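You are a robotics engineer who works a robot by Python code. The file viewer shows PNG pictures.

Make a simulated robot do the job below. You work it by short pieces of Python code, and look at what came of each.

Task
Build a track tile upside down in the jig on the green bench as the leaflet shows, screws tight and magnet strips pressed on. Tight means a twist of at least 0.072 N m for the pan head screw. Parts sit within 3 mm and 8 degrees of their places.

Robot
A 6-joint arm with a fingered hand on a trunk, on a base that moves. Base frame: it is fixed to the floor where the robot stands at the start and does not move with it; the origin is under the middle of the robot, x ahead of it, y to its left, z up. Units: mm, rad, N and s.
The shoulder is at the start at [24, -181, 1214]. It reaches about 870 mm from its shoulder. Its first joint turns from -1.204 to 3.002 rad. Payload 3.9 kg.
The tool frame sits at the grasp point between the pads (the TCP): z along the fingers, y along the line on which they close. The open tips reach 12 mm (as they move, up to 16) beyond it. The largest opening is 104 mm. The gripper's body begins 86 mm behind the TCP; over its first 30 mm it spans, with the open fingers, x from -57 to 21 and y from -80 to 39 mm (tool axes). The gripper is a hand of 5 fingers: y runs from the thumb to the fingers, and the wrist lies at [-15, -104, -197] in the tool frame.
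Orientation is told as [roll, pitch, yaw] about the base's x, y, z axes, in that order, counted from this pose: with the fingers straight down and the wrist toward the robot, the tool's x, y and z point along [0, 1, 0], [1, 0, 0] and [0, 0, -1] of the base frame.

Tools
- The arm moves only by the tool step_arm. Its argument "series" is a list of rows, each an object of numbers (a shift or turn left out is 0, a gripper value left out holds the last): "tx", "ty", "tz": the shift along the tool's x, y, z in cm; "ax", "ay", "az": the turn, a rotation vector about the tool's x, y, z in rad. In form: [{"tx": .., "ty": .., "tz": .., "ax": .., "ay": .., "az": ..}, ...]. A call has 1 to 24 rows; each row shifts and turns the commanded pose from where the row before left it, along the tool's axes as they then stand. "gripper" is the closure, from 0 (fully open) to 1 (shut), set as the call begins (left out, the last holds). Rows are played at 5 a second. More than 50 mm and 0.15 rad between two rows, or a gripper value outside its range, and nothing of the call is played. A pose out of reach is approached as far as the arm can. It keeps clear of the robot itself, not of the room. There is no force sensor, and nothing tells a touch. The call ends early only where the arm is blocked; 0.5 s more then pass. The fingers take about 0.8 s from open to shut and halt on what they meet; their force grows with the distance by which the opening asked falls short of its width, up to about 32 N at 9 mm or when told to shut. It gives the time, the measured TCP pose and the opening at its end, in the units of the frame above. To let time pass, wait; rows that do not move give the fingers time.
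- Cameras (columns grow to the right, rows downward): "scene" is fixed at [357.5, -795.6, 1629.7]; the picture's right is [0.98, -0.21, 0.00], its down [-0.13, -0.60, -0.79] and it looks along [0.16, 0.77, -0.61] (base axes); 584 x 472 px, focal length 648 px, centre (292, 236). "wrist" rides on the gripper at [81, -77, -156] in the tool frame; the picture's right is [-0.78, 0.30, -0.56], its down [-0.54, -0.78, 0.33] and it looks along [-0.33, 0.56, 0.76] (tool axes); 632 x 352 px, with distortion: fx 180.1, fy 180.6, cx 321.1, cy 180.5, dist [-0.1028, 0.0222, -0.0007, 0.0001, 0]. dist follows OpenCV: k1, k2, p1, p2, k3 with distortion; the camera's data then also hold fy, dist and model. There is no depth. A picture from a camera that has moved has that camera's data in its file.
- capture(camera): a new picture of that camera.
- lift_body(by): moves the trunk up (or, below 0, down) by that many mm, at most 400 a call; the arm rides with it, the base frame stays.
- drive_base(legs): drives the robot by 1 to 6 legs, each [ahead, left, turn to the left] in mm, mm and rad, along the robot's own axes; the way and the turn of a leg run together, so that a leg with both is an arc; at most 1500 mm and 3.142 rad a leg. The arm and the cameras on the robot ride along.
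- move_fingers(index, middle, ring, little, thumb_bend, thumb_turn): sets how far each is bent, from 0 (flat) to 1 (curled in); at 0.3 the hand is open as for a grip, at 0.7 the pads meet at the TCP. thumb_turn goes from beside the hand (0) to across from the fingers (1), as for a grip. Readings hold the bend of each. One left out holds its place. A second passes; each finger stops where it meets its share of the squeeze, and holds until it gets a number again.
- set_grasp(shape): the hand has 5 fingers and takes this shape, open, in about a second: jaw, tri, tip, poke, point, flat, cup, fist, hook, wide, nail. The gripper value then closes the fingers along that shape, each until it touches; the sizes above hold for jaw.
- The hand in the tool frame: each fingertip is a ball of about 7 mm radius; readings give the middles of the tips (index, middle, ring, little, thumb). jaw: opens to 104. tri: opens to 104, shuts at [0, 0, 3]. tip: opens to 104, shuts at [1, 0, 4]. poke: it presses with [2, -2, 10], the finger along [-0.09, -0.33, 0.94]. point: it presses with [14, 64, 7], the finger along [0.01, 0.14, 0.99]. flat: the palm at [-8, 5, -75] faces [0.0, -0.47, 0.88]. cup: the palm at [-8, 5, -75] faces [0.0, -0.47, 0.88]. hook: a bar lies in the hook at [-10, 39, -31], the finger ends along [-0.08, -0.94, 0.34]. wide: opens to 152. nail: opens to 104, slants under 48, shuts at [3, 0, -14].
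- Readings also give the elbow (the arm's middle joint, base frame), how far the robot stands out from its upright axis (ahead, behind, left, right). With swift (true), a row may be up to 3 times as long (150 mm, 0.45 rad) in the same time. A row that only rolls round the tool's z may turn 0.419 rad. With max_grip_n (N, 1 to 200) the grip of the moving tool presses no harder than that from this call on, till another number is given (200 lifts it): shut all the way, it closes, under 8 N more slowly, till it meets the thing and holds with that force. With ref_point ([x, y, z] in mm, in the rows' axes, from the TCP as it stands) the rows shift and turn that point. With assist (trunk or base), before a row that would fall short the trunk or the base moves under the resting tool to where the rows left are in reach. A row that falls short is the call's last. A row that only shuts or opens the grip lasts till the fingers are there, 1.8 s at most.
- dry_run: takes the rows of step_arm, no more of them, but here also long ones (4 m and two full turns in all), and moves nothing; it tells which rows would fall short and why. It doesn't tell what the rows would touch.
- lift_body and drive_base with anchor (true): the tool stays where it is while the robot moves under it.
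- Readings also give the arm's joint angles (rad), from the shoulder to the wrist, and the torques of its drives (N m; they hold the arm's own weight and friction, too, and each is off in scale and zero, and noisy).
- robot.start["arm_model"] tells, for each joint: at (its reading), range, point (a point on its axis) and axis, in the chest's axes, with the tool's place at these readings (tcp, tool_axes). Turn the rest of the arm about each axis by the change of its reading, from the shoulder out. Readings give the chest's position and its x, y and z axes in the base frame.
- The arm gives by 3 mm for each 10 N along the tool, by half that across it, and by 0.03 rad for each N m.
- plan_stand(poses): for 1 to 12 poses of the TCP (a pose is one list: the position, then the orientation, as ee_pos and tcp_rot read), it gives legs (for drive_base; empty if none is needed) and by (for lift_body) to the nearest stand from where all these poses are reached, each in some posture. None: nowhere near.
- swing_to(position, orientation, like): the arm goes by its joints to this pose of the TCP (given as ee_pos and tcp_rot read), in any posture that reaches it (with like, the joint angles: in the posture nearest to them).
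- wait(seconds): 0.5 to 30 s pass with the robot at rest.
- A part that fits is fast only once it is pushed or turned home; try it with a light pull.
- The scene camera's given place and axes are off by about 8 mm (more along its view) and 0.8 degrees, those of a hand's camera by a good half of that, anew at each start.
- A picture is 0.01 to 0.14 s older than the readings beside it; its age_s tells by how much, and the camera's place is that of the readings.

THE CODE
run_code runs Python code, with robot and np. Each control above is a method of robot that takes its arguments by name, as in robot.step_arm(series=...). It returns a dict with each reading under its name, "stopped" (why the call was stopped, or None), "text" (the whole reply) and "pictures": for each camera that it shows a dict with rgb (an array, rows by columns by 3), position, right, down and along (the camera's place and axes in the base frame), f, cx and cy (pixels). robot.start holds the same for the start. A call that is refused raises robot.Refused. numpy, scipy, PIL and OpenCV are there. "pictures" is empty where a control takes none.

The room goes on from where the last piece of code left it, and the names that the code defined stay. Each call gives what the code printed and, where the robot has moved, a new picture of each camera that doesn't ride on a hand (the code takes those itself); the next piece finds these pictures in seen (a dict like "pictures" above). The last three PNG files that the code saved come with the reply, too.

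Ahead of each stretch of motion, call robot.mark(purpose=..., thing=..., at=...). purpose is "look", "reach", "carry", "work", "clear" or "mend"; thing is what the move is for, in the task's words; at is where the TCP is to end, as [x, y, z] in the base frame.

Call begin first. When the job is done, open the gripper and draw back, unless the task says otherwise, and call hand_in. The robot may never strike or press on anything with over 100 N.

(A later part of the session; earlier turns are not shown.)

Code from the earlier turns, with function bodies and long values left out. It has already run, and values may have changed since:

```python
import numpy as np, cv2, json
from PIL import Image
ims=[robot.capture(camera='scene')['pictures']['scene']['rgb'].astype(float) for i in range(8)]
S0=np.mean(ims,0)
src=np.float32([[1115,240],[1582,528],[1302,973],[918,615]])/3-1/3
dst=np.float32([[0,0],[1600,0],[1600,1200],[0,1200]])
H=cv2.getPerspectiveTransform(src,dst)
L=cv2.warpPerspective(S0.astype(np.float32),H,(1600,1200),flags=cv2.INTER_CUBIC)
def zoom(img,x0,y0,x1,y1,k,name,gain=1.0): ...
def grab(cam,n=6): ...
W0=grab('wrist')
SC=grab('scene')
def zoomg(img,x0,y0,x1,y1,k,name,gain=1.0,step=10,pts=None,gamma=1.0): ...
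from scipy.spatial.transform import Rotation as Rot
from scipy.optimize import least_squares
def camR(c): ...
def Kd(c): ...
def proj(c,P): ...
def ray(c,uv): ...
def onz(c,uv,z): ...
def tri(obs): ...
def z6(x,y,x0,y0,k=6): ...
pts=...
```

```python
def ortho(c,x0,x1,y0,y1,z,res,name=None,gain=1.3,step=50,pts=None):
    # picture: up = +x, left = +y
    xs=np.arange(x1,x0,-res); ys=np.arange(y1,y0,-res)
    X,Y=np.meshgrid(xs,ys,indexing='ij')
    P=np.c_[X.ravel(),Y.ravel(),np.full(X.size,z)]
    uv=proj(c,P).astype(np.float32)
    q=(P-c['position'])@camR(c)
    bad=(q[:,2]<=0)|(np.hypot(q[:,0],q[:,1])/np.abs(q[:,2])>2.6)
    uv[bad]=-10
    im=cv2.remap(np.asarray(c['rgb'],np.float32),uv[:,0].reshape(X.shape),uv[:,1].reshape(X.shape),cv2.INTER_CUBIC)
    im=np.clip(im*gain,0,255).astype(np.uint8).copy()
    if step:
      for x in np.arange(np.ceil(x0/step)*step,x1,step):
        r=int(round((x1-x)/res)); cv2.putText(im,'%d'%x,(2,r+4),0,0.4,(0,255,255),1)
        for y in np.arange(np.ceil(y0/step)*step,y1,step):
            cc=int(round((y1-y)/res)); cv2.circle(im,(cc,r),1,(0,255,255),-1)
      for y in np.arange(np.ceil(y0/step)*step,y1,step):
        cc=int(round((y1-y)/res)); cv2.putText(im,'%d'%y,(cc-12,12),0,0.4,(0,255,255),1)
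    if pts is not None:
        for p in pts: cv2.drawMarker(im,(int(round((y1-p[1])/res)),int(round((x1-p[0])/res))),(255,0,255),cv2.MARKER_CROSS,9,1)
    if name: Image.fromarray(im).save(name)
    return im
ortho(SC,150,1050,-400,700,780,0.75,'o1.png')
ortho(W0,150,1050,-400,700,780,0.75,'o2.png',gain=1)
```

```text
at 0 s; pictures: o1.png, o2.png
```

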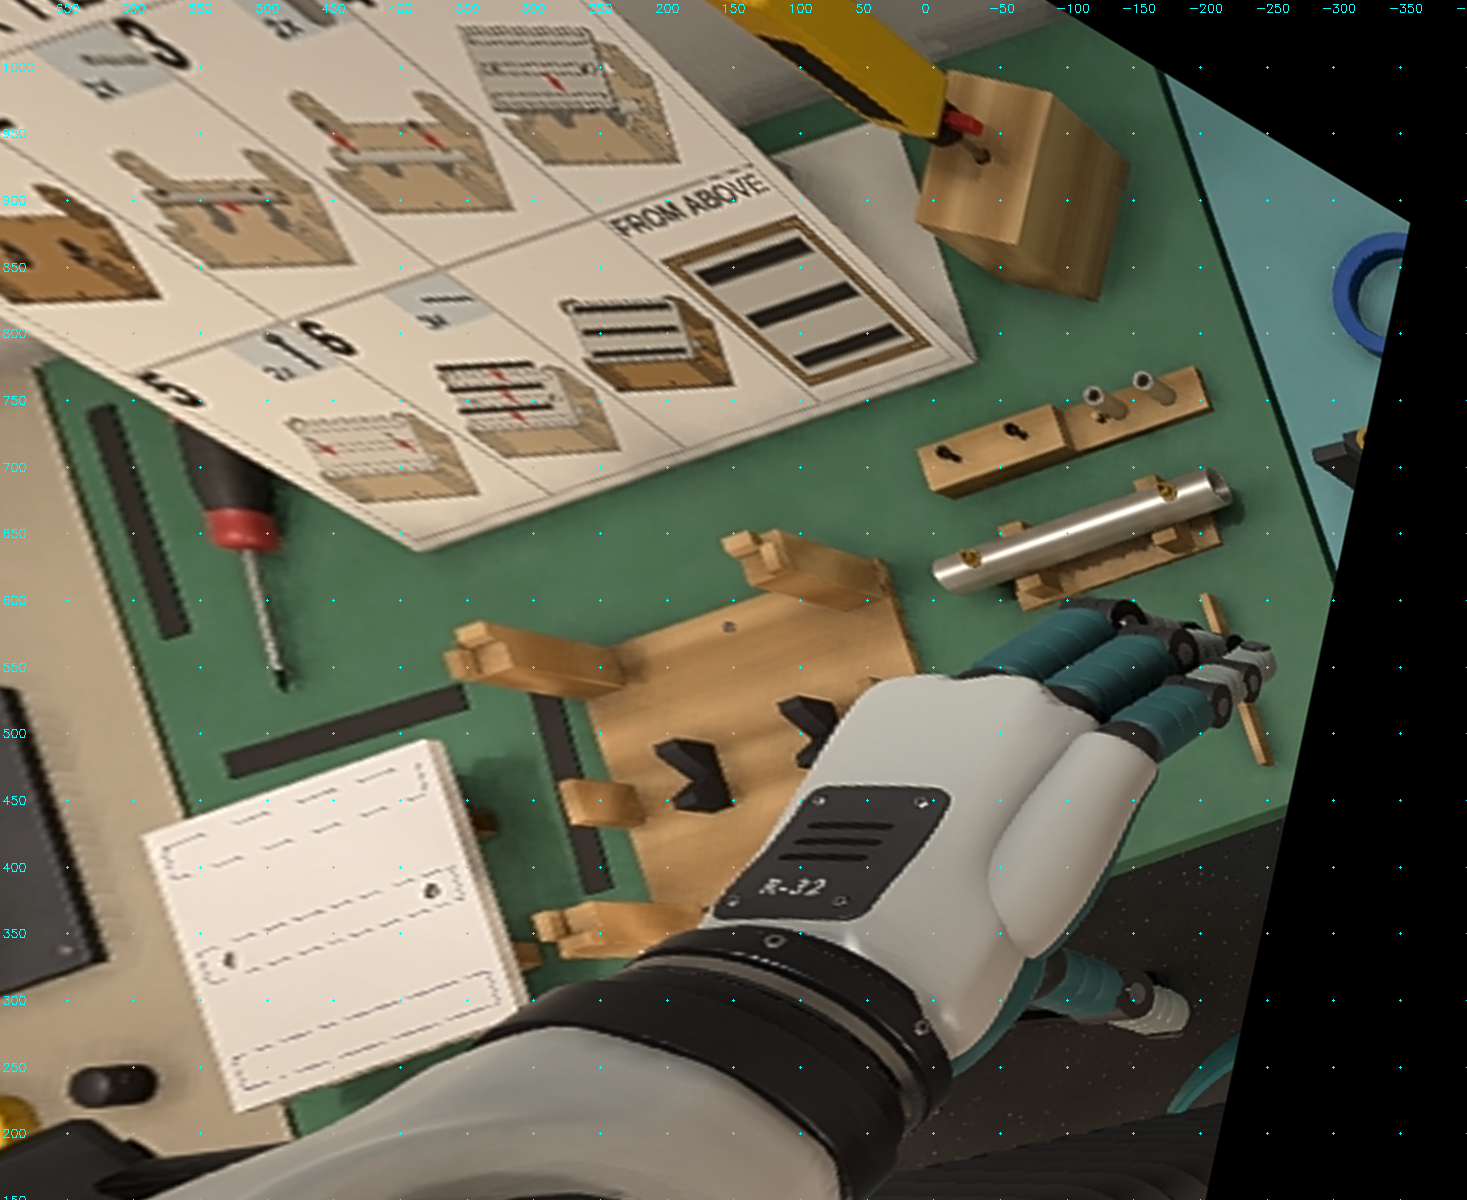

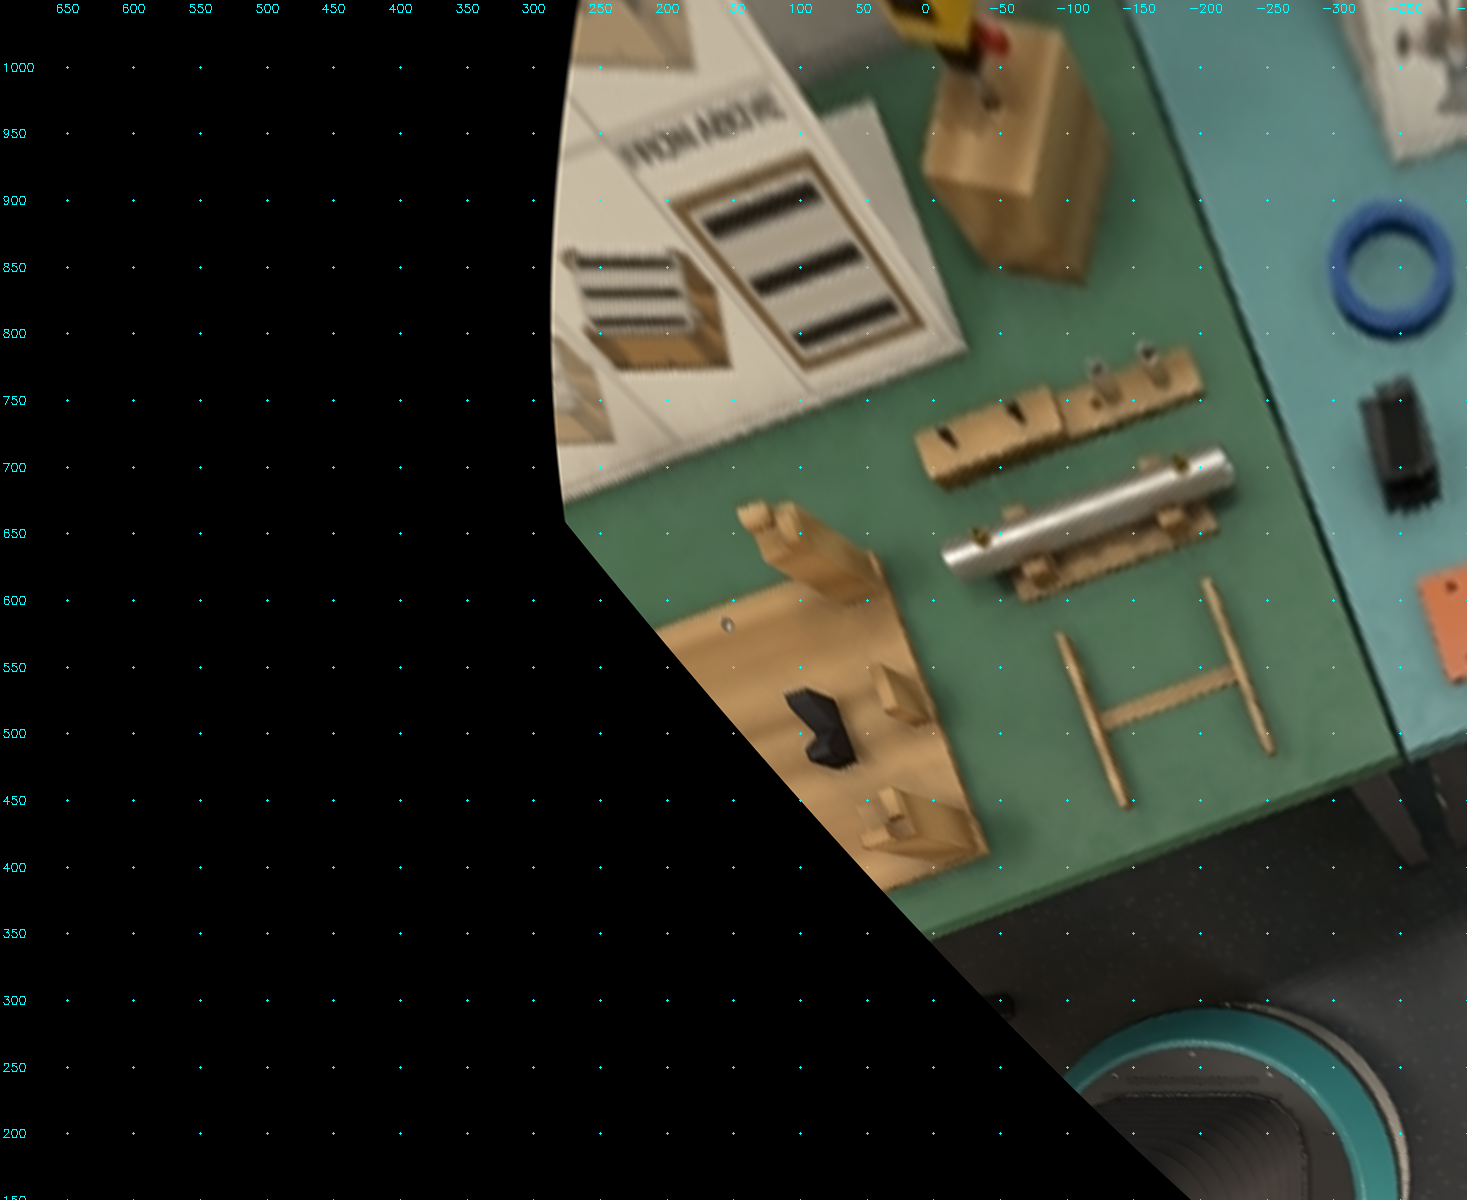

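```python
R0=np.array([[0,1,0],[1,0,0],[0,0,-1.]])
def Rof(rpy): return Rot.from_euler('xyz',rpy).as_matrix()@R0
def rpyof(R): return Rot.from_matrix(R@R0.T).as_euler('xyz')
AM=robot.start['arm_model']
_at=np.array(AM['at']);_pt=np.array(AM['point']);_ax=np.array(AM['axis']);_rg=np.array(AM['range'])
JI=[0,1,3,4,5,6]
def fk(q,full=False):
    R=np.eye(3);t=np.zeros(3);P=[]
    for i in JI:
        P.append(R@_pt[i]+t)
        a=_ax[i]/np.linalg.norm(_ax[i]);Ri=Rot.from_rotvec(a*(q[i]-_at[i])).as_matrix()
        t=R@(_pt[i]-Ri@_pt[i])+t; R=R@Ri
    out=(R@np.array(AM['tcp'])+t, R@np.array(AM['tool_axes']).T)
    return out+(np.array(P),) if full else out
def ik(p,R,chest,q0):
    cp,cR=chest; pl=cR.T@(np.array(p)-cp); Rl=cR.T@R
    def f(x):
        q=np.zeros(7);q[JI]=x;a,b=fk(q)
        return np.r_[a-pl,200*Rot.from_matrix(b@Rl.T).as_rotvec()]
    lo=_rg[JI,0];hi=_rg[JI,1]
    s=least_squares(f,np.clip(np.array(q0)[JI],lo+1e-3,hi-1e-3),bounds=(lo,hi))
    q=np.zeros(7);q[JI]=s.x; return q,np.linalg.norm(s.fun)
def chest_of(r): return np.array(r['chest position']),np.array(r['chest axes']).T
st=robot.start
print(fk(st['joint angles'],True))
TH=0.34
U=np.array([np.cos(TH),np.sin(TH),0]);V=np.array([-np.sin(TH),np.cos(TH),0]);Z=np.array([0,0,1.])
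poses={'pipe':[642,-137,815,0,0,TH],'spR':[751,-180,812,0,0,TH],'scrL':[700,-32,810,0,0,TH],'jig':[485,120,820,0,0,TH],'jigup':[485,120,1050,0,0,TH],
'drv':[889,-96,990,0,0,-0.2],'drvup':[889,-96,1080,0,0,-0.2],'stripC':[660,595,785,0,0,TH+1.57],'stripB':[505,440,785,0,0,TH],'stripA':[460,275,785,0,0,TH+1.57]}
for k,v in poses.items():
    r=robot.plan_stand(poses=[v]); print(k,r['text'] if isinstance(r,dict) else r)
r=robot.plan_stand(poses=[poses[k] for k in ['pipe','spR','scrL','jig','jigup']]); print(r)
r=robot.plan_stand(poses=[poses[k] for k in ['pipe','spR','scrL','jig','jigup','drv','drvup']]); print(r)
```

```text
(array([ 407.  , -489.81,   48.28]), array([[ 0.  ,  1.  ,  0.05],
       [ 1.  , -0.  , -0.01],
       [-0.01,  0.05, -1.  ]]), array([[  39.6 , -106.5 ,    1.5 ],
       [  39.6 , -176.2 ,    1.8 ],
       [  50.48, -506.49,   36.26],
       [ 127.44, -505.94,  102.38],
       [ 292.65, -503.14,  240.05],
       [ 327.99, -503.51,  197.9 ]]))
pipe legs: []
by: -100.0
spR legs: [[75.0, 0.0, 0.0]]
by: -200.0
scrL legs: [[75.0, 75.0, 0.0]]
by: -100.0
jig legs: [[0.0, 225.0, 0.0]]
by: 0.0
jigup legs: [[-75.0, 225.0, 0.0]]
by: 0.0
drv legs: [[225.0, -75.0, 0.0], [0.0, 0.0, 0.262]]
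by: -100.0
drvup legs: [[225.0, -75.0, 0.0], [0.0, 0.0, 0.262]]
by: -100.0
stripC legs: [[150.0, 75.0, 0.0], [0.0, 0.0, 1.571]]
by: -200.0
stripB legs: [[0.0, 0.0, 1.047]]
by: -100.0
stripA legs: [[0.0, 75.0, 0.0], [0.0, 0.0, 0.262]]
by: -100.0
{'stopped': None, 'text': 'legs: [[0.0, -225.0, 0.0], [0.0, 0.0, 1.047]]\nby: 0.0', 'legs': [[0.0, -225.0, 0.0], [0.0, 0.0, 1.047]], 'by': 0.0, 'pictures': {}}
{'stopped': None, 'text': 'legs: [[75.0, -225.0, 0.0], [0.0, 0.0, 1.047]]\nby: 100.0', 'legs': [[75.0, -225.0, 0.0], [0.0, 0.0, 1.047]], 'by': 100.0, 'pictures': {}}
at 0 s; pictures: scene
```

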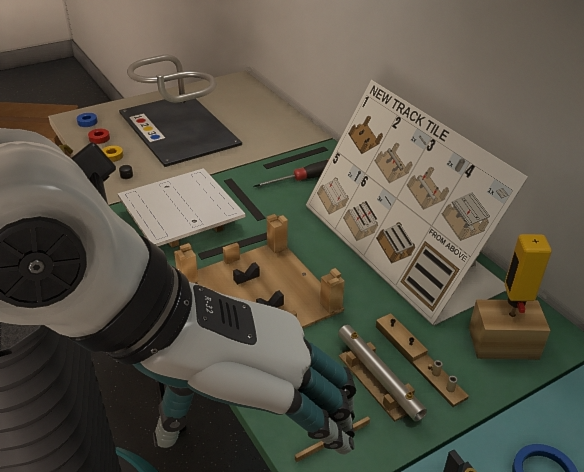

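```python
def B(u,v,z=0): return u*U+v*V+z*Z
def uv_(p): return np.array([p@U,p@V,p[2]])
cp0,cR0=chest_of(st)
def chest_for(x,y,th,dz):
    Rz=Rot.from_euler('z',th).as_matrix()
    return (np.array([x,y,dz])+Rz@(cp0-np.array([0.7,-2.8,0])),Rz@cR0)
q00=np.array(st['joint angles'])
for k,v in poses.items(): print(k,uv_(np.array(v[:3],float)))
for (u,v,th,dz) in [(0,-200,1.05,0),(30,-200,1.05,0),(30,-150,1.05,0),(30,-150,0.9,0),(40,-100,0.8,0),(30,-150,0.9,-80),(0,-250,1.2,0)]:
    b=B(u,v); ch=chest_for(b[0],b[1],th,dz); print('stand',u,v,th,dz,b)
    for k in ['pipe','spR','scrL','jig','jigup','drv','drvup']:
        q,e=ik(poses[k][:3],Rof(poses[k][3:]),ch,q00); P=fk(q,True)[2]
        print('  ',k,q[JI],round(e,1),'elbow',uv_(ch[0]+ch[1]@P[2]).round())
```

```text
pipe [ 559.56 -343.26  815.  ]
spR [ 647.98 -420.14  812.  ]
scrL [ 649.26 -263.61  810.  ]
jig [497.25 -48.61 820.  ]
jigup [ 497.25  -48.61 1050.  ]
drv [ 806.09 -386.97  990.  ]
drvup [ 806.09 -386.97 1080.  ]
stripC [820.64 340.84 785.  ]
stripB [622.83 246.4  785.  ]
stripA [525.38 105.85 785.  ]
stand 0 -200 1.05 0 [  66.7  -188.55    0.  ]
   pipe [-0.69  1.3   2.1   0.19 -1.06  1.68] 16.0 elbow [ 314. -586. 1128.]
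   spR [-0.65  1.42  1.71  0.45 -0.71  1.51] 22.8 elbow [ 340. -574. 1156.]
   scrL [ 0.07  0.65  1.77  0.18 -1.3   0.85] 0.0 elbow [ 290. -449.  951.]
   jig [ 0.23 -0.29  1.8  -0.68 -1.43  0.59] 0.0 elbow [ 138. -193.  907.]
   jigup [ 0.73 -0.33  1.97 -0.83 -2.    0.25] 0.0 elbow [230. -94. 989.]
   drv [ 0.8   0.79  1.12  0.1  -1.54  0.81] 0.0 elbow [ 425. -380. 1064.]
   drvup [ 1.04  0.77  1.08  0.01 -1.68  0.68] 0.0 elbow [ 448. -356. 1109.]
stand 30 -200 1.05 0 [  94.98 -178.55    0.  ]
   pipe [-0.74  1.26  2.18  0.11 -1.14  1.72] 20.3 elbow [ 330. -592. 1121.]
   spR [-0.68  1.39  1.8   0.35 -0.81  1.6 ] 36.9 elbow [ 364. -578. 1151.]
   scrL [-0.03  0.66  1.88  0.16 -1.33  0.92] 0.0 elbow [ 303. -467.  950.]
   jig [ 0.16 -0.38  1.86 -0.76 -1.4   0.56] 0.0 elbow [ 132. -185.  912.]
   jigup [ 0.7  -0.4   2.03 -0.89 -2.01  0.2 ] 8.1 elbow [238. -86. 990.]
   drv [ 0.63  0.87  1.34  0.22 -1.64  0.92] 0.0 elbow [ 437. -417. 1051.]
   drvup [ 0.89  0.85  1.31  0.13 -1.79  0.76] 0.0 elbow [ 464. -388. 1089.]
stand 30 -150 1.05 0 [  78.31 -131.41    0.  ]
   pipe [-0.82  1.27  2.12  0.03 -1.15  1.79] 47.8 elbow [ 328. -546. 1128.]
   spR [-0.74  1.42  1.67  0.38 -0.69  1.58] 57.2 elbow [ 366. -528. 1157.]
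   scrL [-0.25  0.94  1.92  0.3  -1.16  1.14] 0.0 elbow [ 316. -491. 1018.]
   jig [ 0.08 -0.28  2.   -0.65 -1.45  0.53] 0.0 elbow [ 134. -176.  897.]
   jigup [ 0.35  0.63  2.51  0.58 -2.01  1.12] 88.9 elbow [ 373. -349.  968.]
   drv [ 0.51  1.03  1.36  0.4  -1.55  0.97] 0.0 elbow [ 426. -418. 1073.]
   drvup [ 0.79  1.    1.32  0.3  -1.74  0.79] 0.0 elbow [ 454. -387. 1101.]
stand 30 -150 0.9 0 [  78.31 -131.41    0.  ]
   pipe [-0.68  1.3   2.12  0.19 -0.97  1.57] 7.7 elbow [ 282. -578. 1127.]
   spR [-0.62  1.42  1.76  0.45 -0.64  1.4 ] 6.7 elbow [ 312. -570. 1156.]
   scrL [ 0.1   0.54  1.81  0.15 -1.32  0.69] 0.0 elbow [ 272. -409.  932.]
   jig [ 0.15 -0.4   1.9  -0.66 -1.39  0.39] 11.4 elbow [ 126. -148.  914.]
   jigup [ 0.69 -0.4   2.07 -0.76 -2.01  0.11] 26.7 elbow [250. -70. 987.]
   drv [ 0.84  0.68  1.17  0.05 -1.55  0.72] 0.0 elbow [ 428. -355. 1053.]
   drvup [ 1.06  0.66  1.13 -0.02 -1.69  0.6 ] 0.0 elbow [ 454. -336. 1100.]
stand 40 -100 0.8 0 [ 71.06 -80.94   0.  ]
   pipe [-0.67  1.32  2.08  0.23 -0.87  1.47] 8.1 elbow [ 255. -550. 1133.]
   spR [-0.39  1.24  1.73  0.61 -0.72  0.96] 0.0 elbow [ 262. -538. 1104.]
   scrL [ 0.12  0.53  1.8   0.2  -1.29  0.58] 0.0 elbow [ 259. -378.  932.]
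   jig [ 0.1  -0.4   1.98 -0.57 -1.39  0.26] 15.6 elbow [ 122. -114.  911.]
   jigup [ 0.64 -0.4   2.16 -0.7  -2.01  0.02] 35.6 elbow [257. -47. 977.]
   drv [ 0.91  0.62  1.1   0.03 -1.5   0.62] 0.0 elbow [ 426. -322. 1060.]
   drvup [ 1.12  0.61  1.06 -0.03 -1.63  0.52] 0.0 elbow [ 451. -307. 1109.]
stand 30 -150 0.9 -80 [  78.31 -131.41    0.  ]
   pipe [-0.4   1.24  2.28  0.37 -1.38  1.36] 38.9 elbow [ 293. -565. 1024.]
   spR [-0.33  1.42  1.84  0.75 -1.01  1.11] 41.8 elbow [ 327. -561. 1077.]
   scrL [ 0.17  0.66  1.97  0.27 -1.53  0.74] 0.0 elbow [ 304. -429.  878.]
   jig [ 0.31 -0.4   2.02 -0.65 -1.66  0.28] 21.1 elbow [ 167. -122.  847.]
   jigup [ 0.6   0.65  2.51  0.89 -2.01  1.17] 124.2 elbow [ 389. -372.  925.]
   drv [ 1.03  0.67  1.14 -0.01 -1.68  0.62] 0.0 elbow [ 451. -339. 1014.]
   drvup [-0.53  2.42  1.27  1.87 -0.89  1.22] 0.0 elbow [ 399. -388. 1324.]
stand 0 -250 1.2 0 [  83.37 -235.69    0.  ]
   pipe [-0.74  1.27  2.14  0.13 -1.22  1.83] 28.2 elbow [ 358. -592. 1124.]
   spR [-0.72  1.4   1.75  0.36 -0.88  1.71] 49.6 elbow [ 386. -575. 1152.]
   scrL [-0.08  0.79  1.83  0.22 -1.3   1.1 ] 0.0 elbow [ 329. -502.  980.]
   jig [ 0.26 -0.19  1.77 -0.66 -1.5   0.74] 0.0 elbow [ 166. -235.  902.]
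   jigup [ 0.73 -0.24  1.94 -0.83 -2.01  0.37] 6.7 elbow [ 238. -127.  982.]
   drv [ 0.56  1.    1.29  0.32 -1.6   1.04] 0.0 elbow [ 435. -445. 1072.]
   drvup [-0.32  1.97  1.43  1.33 -1.13  1.52] 0.0 elbow [ 431. -491. 1322.]
at 0 s; pictures: none, as the robot has not moved
```

```python
AXn=_ax[JI]/np.linalg.norm(_ax[JI],axis=1)[:,None]; PT=_pt[JI]; AT=_at[JI]; LO=_rg[JI,0]; HI=_rg[JI,1]
TCP0=np.array(AM['tcp']); _u,_s,_v=np.linalg.svd(np.array(AM['tool_axes']).T); RT0=_u@_v
KK=[np.array([[0,-a[2],a[1]],[a[2],0,-a[0]],[-a[1],a[0],0]]) for a in AXn]; KK2=[k@k for k in KK]
def fk6(q):
    R=np.eye(3);t=np.zeros(3);P=np.empty((6,3));A=np.empty((6,3))
    for i in range(6):
        P[i]=R@PT[i]+t;A[i]=R@AXn[i]
        d=q[i]-AT[i];Ri=np.eye(3)+np.sin(d)*KK[i]+(1-np.cos(d))*KK2[i]
        t=R@(PT[i]-Ri@PT[i])+t;R=R@Ri
    return R@TCP0+t,R@RT0,P,A
def rv(R):
    c=np.clip((np.trace(R)-1)/2,-1,1);a=np.arccos(c);w=np.array([R[2,1]-R[1,2],R[0,2]-R[2,0],R[1,0]-R[0,1]])
    n=np.linalg.norm(w)
    return w*0 if n<1e-9 else w/n*a
def ik6(p,R,chest,q0,it=40):
    cp,cR=chest; pl=cR.T@(np.array(p,float)-cp); Rl=cR.T@R; q=np.array(q0,float)
    for k in range(it):
        a,b,P,A=fk6(q); e=np.r_[pl-a,200*rv(Rl@b.T)]; n=np.linalg.norm(e)
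        if n<0.05: break
        J=np.r_[np.cross(A,a-P).T,200*A.T]
        dq=np.linalg.solve(J.T@J+np.eye(6)*(4+n*0.5),J.T@e); m=np.abs(dq).max()
        if m>0.5: dq*=0.5/m
        q=np.clip(q+dq,LO,HI)
    return q,n
def sv(q):
    a,b,P,A=fk6(q); return np.linalg.svd(np.r_[np.cross(A,a-P).T,200*A.T],compute_uv=False)[-1]
rng=np.random.default_rng(0)
def ikall(p,R,chest,n=30):
    S=[]
    for i in range(n):
        q,e=ik6(p,R,chest,rng.uniform(LO,HI))
        if e<0.5 and not any(np.abs(q-s).max()<0.05 for s in S): S.append(q)
    return S
print(AXn,PT)
print('sv start',sv(q00[JI]))
for (u,v,th,dz) in [(0,0,0,0),(30,-200,1.05,0),(40,0,0.34,0),(40,0,0.6,0),(40,-100,0.8,0)]:
    b=B(u,v); ch=chest_for(b[0],b[1],th,dz); print('stand',u,v,th,dz,b)
    for k in ['pipe','spR','scrL','jig','jigup','drv','drvup']:
        for q in ikall(poses[k][:3],Rof(poses[k][3:]),ch,20):
            print('  ',k,q,'sv',round(sv(q)),'elbow',uv_(ch[0]+ch[1]@fk6(q)[2][2]).round())
```

```text
[[-0.   -1.    0.  ]
 [-0.76 -0.   -0.65]
 [-0.65  0.06  0.76]
 [ 0.73  0.3   0.61]
 [ 0.23 -0.95  0.2 ]
 [ 0.64 -0.01 -0.77]] [[  39.6 -106.5    1.5]
 [  39.6 -176.2    1.8]
 [  50.5 -506.5   36.2]
 [ 127.4 -505.9  102.4]
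 [ 292.5 -503.   240.2]
 [ 327.9 -503.3  198.1]]
sv start 4.220216300390222
stand 0 0 0 0 [0. 0. 0.]
   pipe [ 0.7   0.14  1.1  -2.77  1.16  2.71] sv 89 elbow [ 157. -293.  970.]
   pipe [ 0.69 -0.11  1.21  0.09 -1.23 -0.3 ] sv 105 elbow [ 183. -214.  968.]
   scrL [ 0.99 -0.27  0.59 -0.06 -0.91 -0.15] sv 44 elbow [ 252. -186. 1050.]
stand 30 -200 1.05 0 [  94.98 -178.55    0.  ]
   scrL [-0.03  0.66  1.88  0.16 -1.33  0.92] sv 69 elbow [ 303. -467.  950.]
   scrL [-1.03  2.05  1.9   0.25 -0.72  2.44] sv 69 elbow [ 469. -445. 1260.]
   scrL [-0.02  1.05  1.73 -2.61  1.18 -2.19] sv 69 elbow [ 366. -525. 1048.]
   jig [ 0.16 -0.38  1.86 -0.76 -1.4   0.56] sv 90 elbow [ 132. -185.  912.]
   jig [ 0.15  0.06  2.08  2.79  1.67 -2.55] sv 71 elbow [ 224. -293.  888.]
   drv [-0.69  2.13  1.07 -1.41  0.78 -1.96] sv 49 elbow [ 454. -441. 1324.]
   drv [-0.61  2.06  1.52  1.27 -0.86  1.73] sv 49 elbow [ 446. -462. 1319.]
   drv [ 0.64  0.87  1.34  0.22 -1.64  0.92] sv 55 elbow [ 437. -417. 1051.]
   drvup [ 0.89  0.85  1.31  0.13 -1.79  0.77] sv 54 elbow [ 464. -389. 1089.]
   drvup [-0.48  2.14  1.06 -1.4   0.96 -2.09] sv 53 elbow [ 434. -454. 1354.]
   drvup [-0.41  2.1   1.51  1.41 -1.01  1.54] sv 49 elbow [ 427. -470. 1351.]
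stand 40 0 0.34 0 [37.71 13.34  0.  ]
   pipe [ 0.27  0.39  1.74  0.37 -1.31  0.07] sv 92 elbow [ 160. -306.  922.]
   spR [ 0.64  0.42  1.17  0.47 -1.15 -0.18] sv 83 elbow [ 256. -314.  979.]
   spR [ 0.67  0.61  0.9  -2.39  1.01  2.7 ] sv 69 elbow [ 244. -369. 1010.]
   scrL [ 0.55  0.09  1.39  0.1  -1.25 -0.02] sv 106 elbow [ 249. -209.  940.]
stand 40 0 0.6 0 [37.71 13.34  0.  ]
   pipe [-0.29  1.06  1.92  0.55 -0.89  0.75] sv 41 elbow [ 158. -451. 1050.]
   pipe [-0.24  1.3   1.62 -2.15  0.69 -2.66] sv 44 elbow [ 194. -474. 1121.]
   pipe [-0.88  1.74  1.83  0.09 -0.41  1.86] sv 26 elbow [ 253. -466. 1223.]
   spR [ 0.19  0.88  1.43  0.76 -0.98  0.18] sv 67 elbow [ 231. -397. 1008.]
   spR [ 0.24  1.01  1.06 -2.02  0.84  2.92] sv 61 elbow [ 241. -421. 1046.]
   spR [-1.15  2.28  1.41  2.48  0.16  0.03] sv 20 elbow [ 378. -355. 1264.]
   scrL [ 0.28  0.49  1.64  0.31 -1.24  0.3 ] sv 94 elbow [ 241. -292.  936.]
   scrL [ 0.29  0.78  1.43 -2.49  1.08 -2.96] sv 83 elbow [ 252. -368.  992.]
   drv [ 1.24  0.47  0.57 -0.08 -1.2   0.41] sv 34 elbow [ 423. -239. 1133.]
   drvup [ 1.44  0.47  0.51 -0.14 -1.31  0.36] sv 29 elbow [ 433. -235. 1190.]
stand 40 -100 0.8 0 [ 71.06 -80.94   0.  ]
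   spR [-0.39  1.24  1.73  0.62 -0.71  0.96] sv 26 elbow [ 262. -538. 1104.]
   spR [-0.85  1.9   1.39 -1.94  0.16 -2.09] sv 8 elbow [ 371. -485. 1256.]
   spR [-0.81  1.63  1.67  0.33 -0.39  1.67] sv 19 elbow [ 318. -530. 1204.]
   spR [-0.31  1.38  1.4  -2.    0.58 -2.66] sv 37 elbow [ 290. -538. 1145.]
   scrL [ 0.12  0.53  1.8   0.2  -1.29  0.58] sv 83 elbow [ 259. -378.  932.]
   scrL [ 0.13  0.89  1.64 -2.58  1.13 -2.57] sv 82 elbow [ 296. -459. 1009.]
   scrL [-1.09  2.21  1.77  0.07 -0.52  2.55] sv 57 elbow [ 431. -401. 1270.]
   drv [-0.93  2.33  0.9  -0.96  0.62 -2.32] sv 44 elbow [ 432. -371. 1316.]
   drv [ 0.91  0.62  1.09  0.03 -1.5   0.62] sv 67 elbow [ 426. -322. 1060.]
   drv [-0.87  2.38  1.34  1.59 -0.55  1.54] sv 31 elbow [ 429. -361. 1335.]
   drvup [-0.69  2.42  1.31  1.8  -0.69  1.3 ] sv 35 elbow [ 408. -361. 1376.]
   drvup [ 1.12  0.61  1.06 -0.03 -1.63  0.52] sv 64 elbow [ 451. -307. 1109.]
   drvup [-0.76  2.34  0.88 -0.96  0.79 -2.42] sv 49 elbow [ 414. -378. 1352.]
at 0 s; pictures: none, as the robot has not moved
```

```python
import itertools,time
qn=np.array([0.3,0.3,1.5,0.1,-1.2,0.2])
def score(ch,plist,verbose=False,q0=None):
    sc=9
    for nm,p,R in plist:
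        q,e=ik6(p,R,ch,qn if q0 is None else q0,25)
        el=uv_(ch[0]+ch[1]@fk6(q)[2][2])
        m=np.minimum(q-LO,HI-q).min()
        # elbow clearance
        cl=(el[2]-(870 if (300<el[0]+70 and -200<el[1]<420) else 830)-60)/200+max(0,(270-el[0]))/150
        s=min(m,sv(q)/200,cl) if e<0.5 else -e/100
        if verbose: print('  ',nm,q,'e',round(e,1),'sv',round(sv(q)),'elbow',el.round())
        sc=min(sc,s)
        if sc<-0.05 and not verbose: return sc
    return sc
def PL(d): return [(k,np.array(v[:3],float),Rof(v[3:])) for k,v in d.items()]
P1=PL({'jig':[*B(497,-49,815),0,0,TH],'jigL':[*B(497,25,850),0,0,TH],'jigup':[*B(497,-49,920),0,0,TH],'pipe':poses['pipe'],'pipeup':[642,-137,900,0,0,TH],'spR':poses['spR'],'spRup':[751,-180,880,0,0,TH]})
res=[];t0=time.time()
for u,v,th,dz in itertools.product([-80,-40,0,40,70],[-250,-150,-50,50,100,150],[0.1,0.34,0.55,0.75,0.95,1.15],[0,70,130]):
    b=B(u,v);res.append((score(chest_for(b[0],b[1],th,dz),P1),u,v,th,dz))
res.sort(reverse=True);print(time.time()-t0)
for r in res[:15]:print(r)
_,u,v,th,dz=res[0];b=B(u,v);score(chest_for(b[0],b[1],th,dz),P1,True)
```

```text
12.020256996154785
(np.float64(0.2720797535190317), -80, -250, 1.15, 130)
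(np.float64(0.20322073542538857), -40, -250, 1.15, 130)
(np.float64(0.20290426817003016), -80, -150, 0.95, 130)
(np.float64(0.1763415341072706), -80, -150, 0.95, 70)
(np.float64(0.1319590531315834), -40, -150, 0.95, 130)
(np.float64(0.12690784947497774), 0, -250, 1.15, 130)
(np.float64(0.10700785250703299), -80, -250, 0.95, 130)
(np.float64(0.10200218677540733), -80, -50, 0.75, 70)
(np.float64(0.10136752559306195), -40, -50, 0.75, 130)
(np.float64(0.10101979631869829), -80, -50, 0.75, 0)
(np.float64(0.09177780008510016), 0, 100, 0.55, 0)
(np.float64(0.07158580859912472), -80, -250, 0.95, 70)
(np.float64(0.06747817116490887), 70, 100, 0.55, 130)
(np.float64(0.05657713801790892), -40, -50, 0.75, 70)
(np.float64(0.05232164039829011), 40, 100, 0.55, 70)
   jig [ 0.38 -0.04  1.15 -0.56 -1.07  0.99] e 0.0 sv 87 elbow [ 149. -250. 1040.]
   jigL [ 0.56 -0.13  0.97 -0.66 -1.1   1.04] e 0.0 sv 82 elbow [ 163. -192. 1072.]
   jigup [ 0.4  -0.05  1.47 -0.51 -1.37  0.8 ] e 0.0 sv 104 elbow [ 152. -241. 1044.]
   pipe [-0.16  0.66  1.51  0.1  -0.9   1.03] e 0.0 sv 85 elbow [ 194. -513. 1081.]
   pipeup [-0.3   0.92  1.79  0.26 -1.05  1.22] e 0.0 sv 56 elbow [ 229. -568. 1147.]
   spR [ 0.04  0.77  1.09  0.39 -0.68  0.73] e 0.0 sv 59 elbow [ 252. -494. 1106.]
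   spRup [-0.12  0.96  1.36  0.48 -0.8   0.9 ] e 0.0 sv 60 elbow [ 259. -545. 1151.]
at 0 s; pictures: none, as the robot has not moved
```

```python
from scipy.optimize import minimize
def opt(PLs,x0s,umax=60):
    out=[]
    for x0 in x0s:
        def f(x):
            u,v,th,dz=x[0]*100,x[1]*100,x[2]*0.2,x[3]*100
            b=B(u,v); ch=chest_for(b[0],b[1],th,min(dz,125))
            return -min(score(ch,[p]) for p in PLs)+max(0,dz-125)/500+max(0,u-umax)/100
        x=np.array([x0[0]/100,x0[1]/100,x0[2]/0.2,x0[3]/100])
        s=minimize(f,x,method='Nelder-Mead',options={'maxfev':160,'initial_simplex':np.r_[[x],x+np.eye(4)*0.4]})
        out.append((-s.fun,s.x*[100,100,0.2,100]))
    out.sort(key=lambda a:-a[0]); return out
o=opt(P1,[(-80,-250,1.15,100),(-40,-400,1.4,100)]);print(o)
u,v,th,dz=o[0][1];b=B(u,v);score(chest_for(b[0],b[1],th,dz),P1,True)
P3=PL({'jigR':[*B(497,-122,1060),0,0,TH],'jigL':[*B(497,25,1060),0,0,TH],'jigLup':[*B(497,25,1100),0,0,TH],'drv':[889,-96,985,0,0,-0.2],'drvup':[889,-96,1070,0,0,-0.2],'scr':[700,-32,1000,0,0,TH]})
o=opt(P3,[(0,-250,1.15,100),(0,-400,1.4,100)]);print(o)
u,v,th,dz=o[0][1];b=B(u,v);score(chest_for(b[0],b[1],th,dz),P3,True)
ortho(W0,-900,1200,-1700,400,780,2,'o1.png',gain=1.3,step=200)
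ortho(W0,-900,1200,-1700,400,0,2,'o2.png',gain=1.6,step=200)
```

```text
[(np.float64(0.31051000485876157), array([ -95.68, -299.47,    1.22,  125.02])), (np.float64(0.28666510822244406), array([ -91.61, -246.97,    1.14,  125.  ]))]
   jig [ 0.49 -0.01  0.98 -0.58 -1.05  1.07] e 0.0 sv 82 elbow [ 162. -263. 1053.]
   jigL [ 0.71 -0.09  0.73 -0.67 -1.06  1.15] e 0.0 sv 65 elbow [ 177. -203. 1096.]
   jigup [ 0.51 -0.02  1.32 -0.51 -1.36  0.88] e 0.0 sv 104 elbow [ 162. -259. 1055.]
   pipe [-0.1   0.63  1.47  0.08 -0.95  1.06] e 0.0 sv 90 elbow [ 201. -528. 1071.]
   pipeup [-0.21  0.87  1.75  0.24 -1.13  1.2 ] e 0.0 sv 62 elbow [ 234. -577. 1124.]
   spR [ 0.08  0.76  1.08  0.34 -0.72  0.8 ] e 0.0 sv 62 elbow [ 255. -513. 1100.]
   spRup [-0.08  0.94  1.34  0.45 -0.86  0.94] e 0.0 sv 63 elbow [ 265. -563. 1141.]
[(np.float64(0.22390495903490626), array([ -17.87, -499.03,    1.47,  121.26])), (np.float64(0.2119543901278447), array([ -33.46, -416.57,    1.35,  124.86]))]
   jigR [ 0.71 -0.04  1.48 -0.63 -1.78  0.9 ] e 0.0 sv 114 elbow [ 239. -345. 1092.]
   jigL [ 1.17 -0.13  0.56 -0.66 -1.46  1.23] e 0.0 sv 46 elbow [ 248. -258. 1218.]
   jigLup [ 1.21 -0.13  0.61 -0.66 -1.54  1.18] e 0.0 sv 50 elbow [ 249. -253. 1231.]
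   drv [ 0.77  0.7   0.75 -0.1  -1.36  1.23] e 0.0 sv 45 elbow [ 427. -474. 1164.]
   drvup [ 0.84  0.75  0.91 -0.08 -1.56  1.15] e 0.0 sv 50 elbow [ 440. -478. 1186.]
   scr [ 0.45  0.52  1.54 -0.06 -1.61  0.99] e 0.0 sv 85 elbow [ 361. -500. 1081.]
at 0 s; pictures: o1.png, o2.png
```

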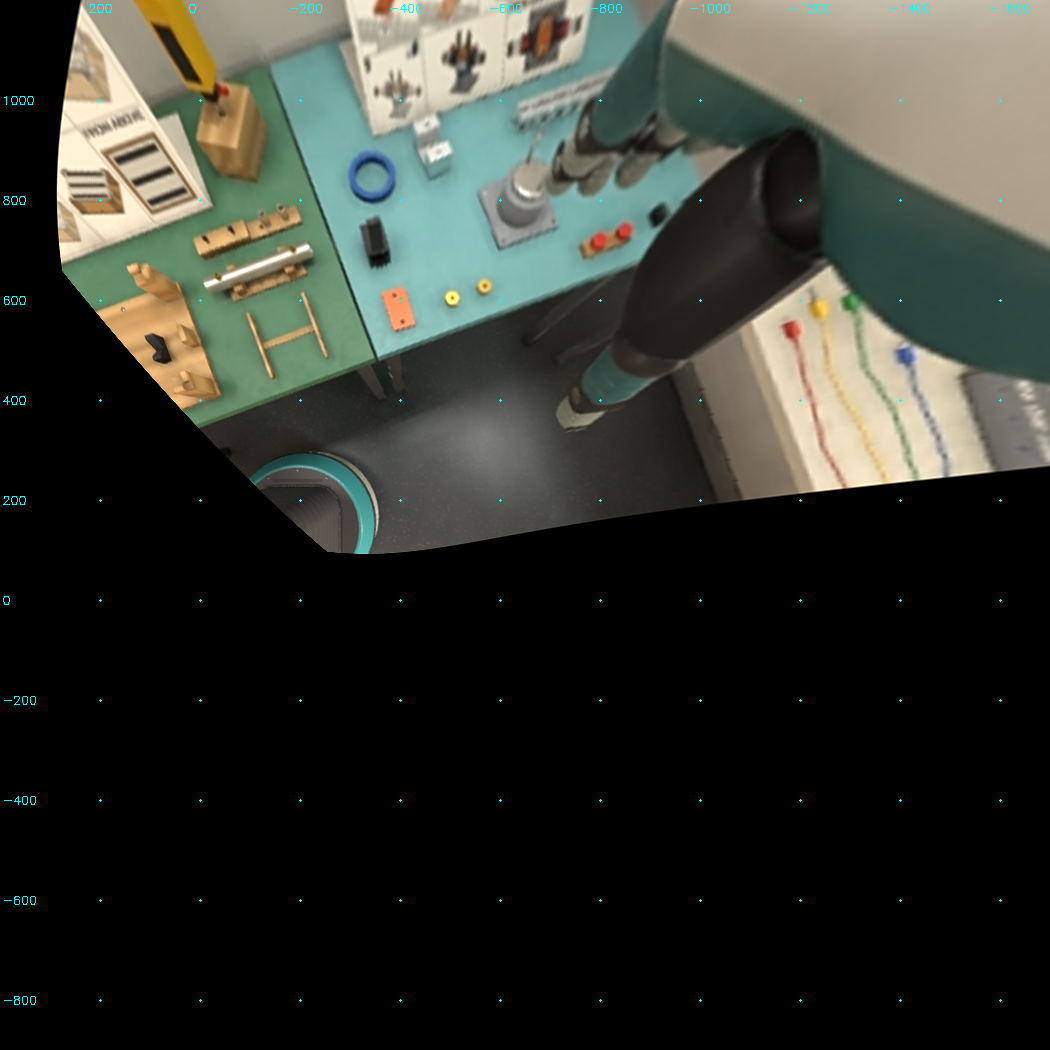

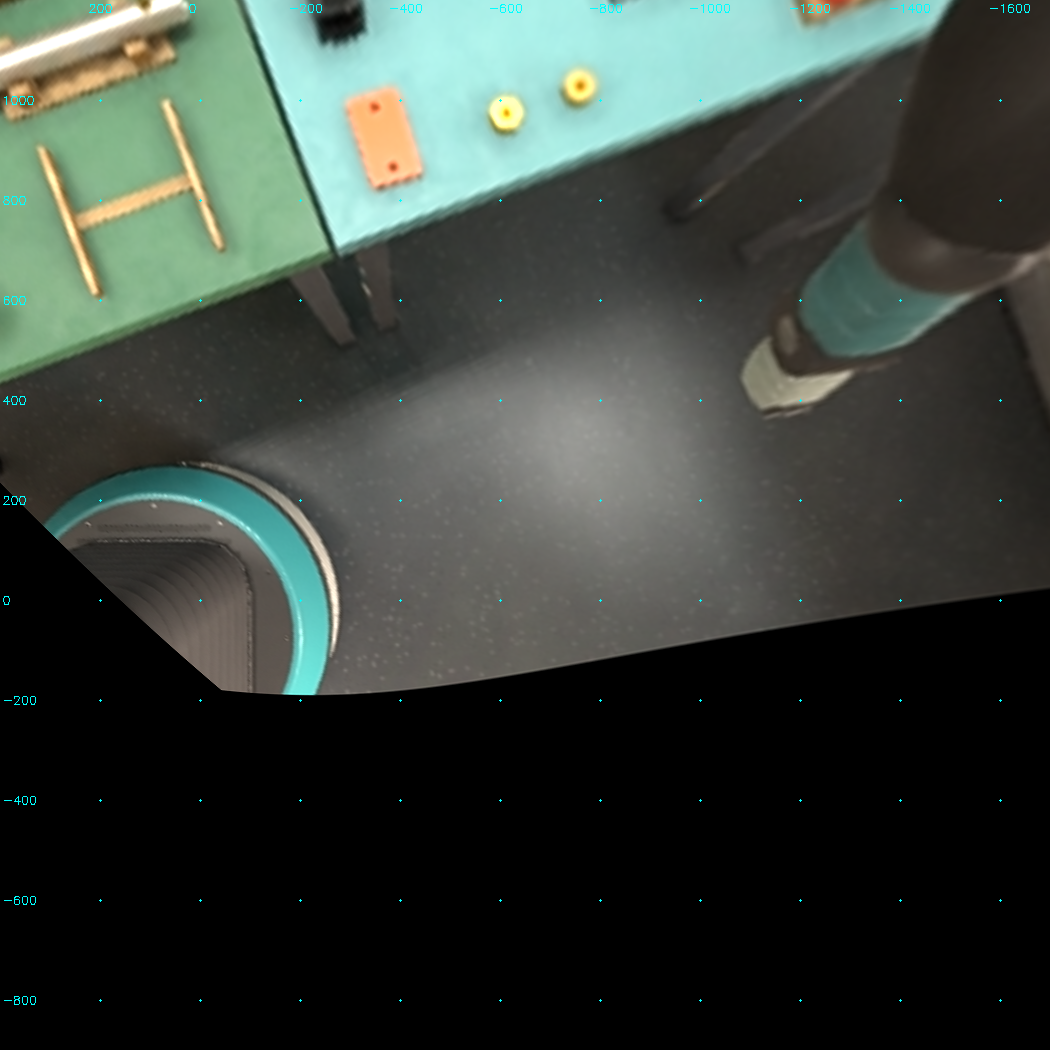

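```python
LOG=[];VIEWS={'W0':W0,'S0':SC}
W0['tcp']=(np.array(st['ee_pos']),Rof(st['tcp_rot']))
cur=st
def upd(r,show=True):
    global cur
    cur=r;LOG.append({k:v for k,v in r.items() if k!='pictures'})
    if show:
        print('t',r['time'],'stop',r['stopped'],'pos',r['ee_pos'],'uv',uv_(np.array(r['ee_pos'])).round(1),'rpy',r['tcp_rot'],'open',r['opening'])
        print('   q',r['joint angles'],'tq',r['joint torques'],'elbow uv',uv_(np.array(r['elbow'])).round())
    return r
def pose(r=None):
    r=cur if r is None else r
    return np.array(r['ee_pos'],float),Rof(r['tcp_rot'])
def look(name,scene=True,n=4):
    w=grab('wrist',n);w['tcp']=pose();w['read']={k:v for k,v in cur.items() if k!='pictures'};VIEWS['W'+name]=w
    if scene:
        s=grab('scene',n);s['tcp']=pose();s['read']=w['read'];VIEWS['S'+name]=s
    return w
def arc_to(x,y,th):
    x0,y0,t0=cur['robot x, y, heading'];d=Rot.from_euler('z',-t0).as_matrix()[:2,:2]@np.array([x-x0,y-y0]);a=th-t0
    if abs(a)<1e-3: return [float(d[0]),float(d[1]),0.0]
    Vm=np.array([[np.sin(a),-(1-np.cos(a))],[1-np.cos(a),np.sin(a)]])/a
    l=np.linalg.solve(Vm,d);return [float(l[0]),float(l[1]),float(a)]
def save(img,name,k=2,gain=1.0):
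    if isinstance(img,dict): img=img['rgb']
    a=np.clip(np.asarray(img,float)*gain,0,255).astype(np.uint8)
    Image.fromarray(a).resize((int(a.shape[1]*k),int(a.shape[0]*k)),Image.BICUBIC).save(name)
b=B(-85,-280);leg=arc_to(b[0],b[1],1.2);print(b,leg)
robot.mark(purpose='reach',thing='pipe',at=[642,-137,815])
r=upd(robot.drive_base(legs=[leg]));print(r['text'])
w=look('1');save(w,'w.png',2.5);save(VIEWS['S1'],'s.png',2.5,1.3)
```

```text
[  13.24 -292.32    0.  ] [-162.82487902584225, -261.329300620842, 1.199]
t 3.5 stop None pos [621.0, -107.2, 1237.5] uv [ 549.7 -308.2 1237.5] rpy [0.002, 0.0, 1.201] open 103.8
   q [0.717, 1.618, 0.0, 1.876, 1.62, -1.576, 0.304] tq [6.78, 16.74, 0.92, -1.4, -1.4, 0.64, 0.13] elbow uv [ 327. -588. 1244.]
time: 3.5
ee_pos: [621.0, -107.2, 1237.5]
tcp_rot: [0.002, 0.0, 1.201]
opening: 103.8
shape: jaw
bend: [0.3, 0.3, 0.3, 0.3, 0.3, 0.97]
fingertips: [[5.4, 57.8, 2.4], [-10.7, 59.2, 4.1], [-27.9, 59.2, 0.3], [-42.3, 56.5, -19.1], [-0.3, -59.3, 3.0]]
joint angles: [0.717, 1.618, 0.0, 1.876, 1.62, -1.576, 0.304]
joint torques: [6.78, 16.74, 0.92, -1.4, -1.4, 0.64, 0.13]
elbow: [504.0, -445.1, 1243.9]
trunk travel left (down, up): [-319.0, 138.0]
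robot x, y, heading: [13.0, -295.9, 1.201]
stands out: [469.0, 321.0, 284.0, 578.0]
chest position: [11.9, -310.8, 1214.3]
chest axes: [[0.3614, 0.931, -0.0519], [-0.9322, 0.362, 0.0038], [0.0223, 0.047, 0.9986]]
at 3 s; pictures: scene, w.png, s.png
```

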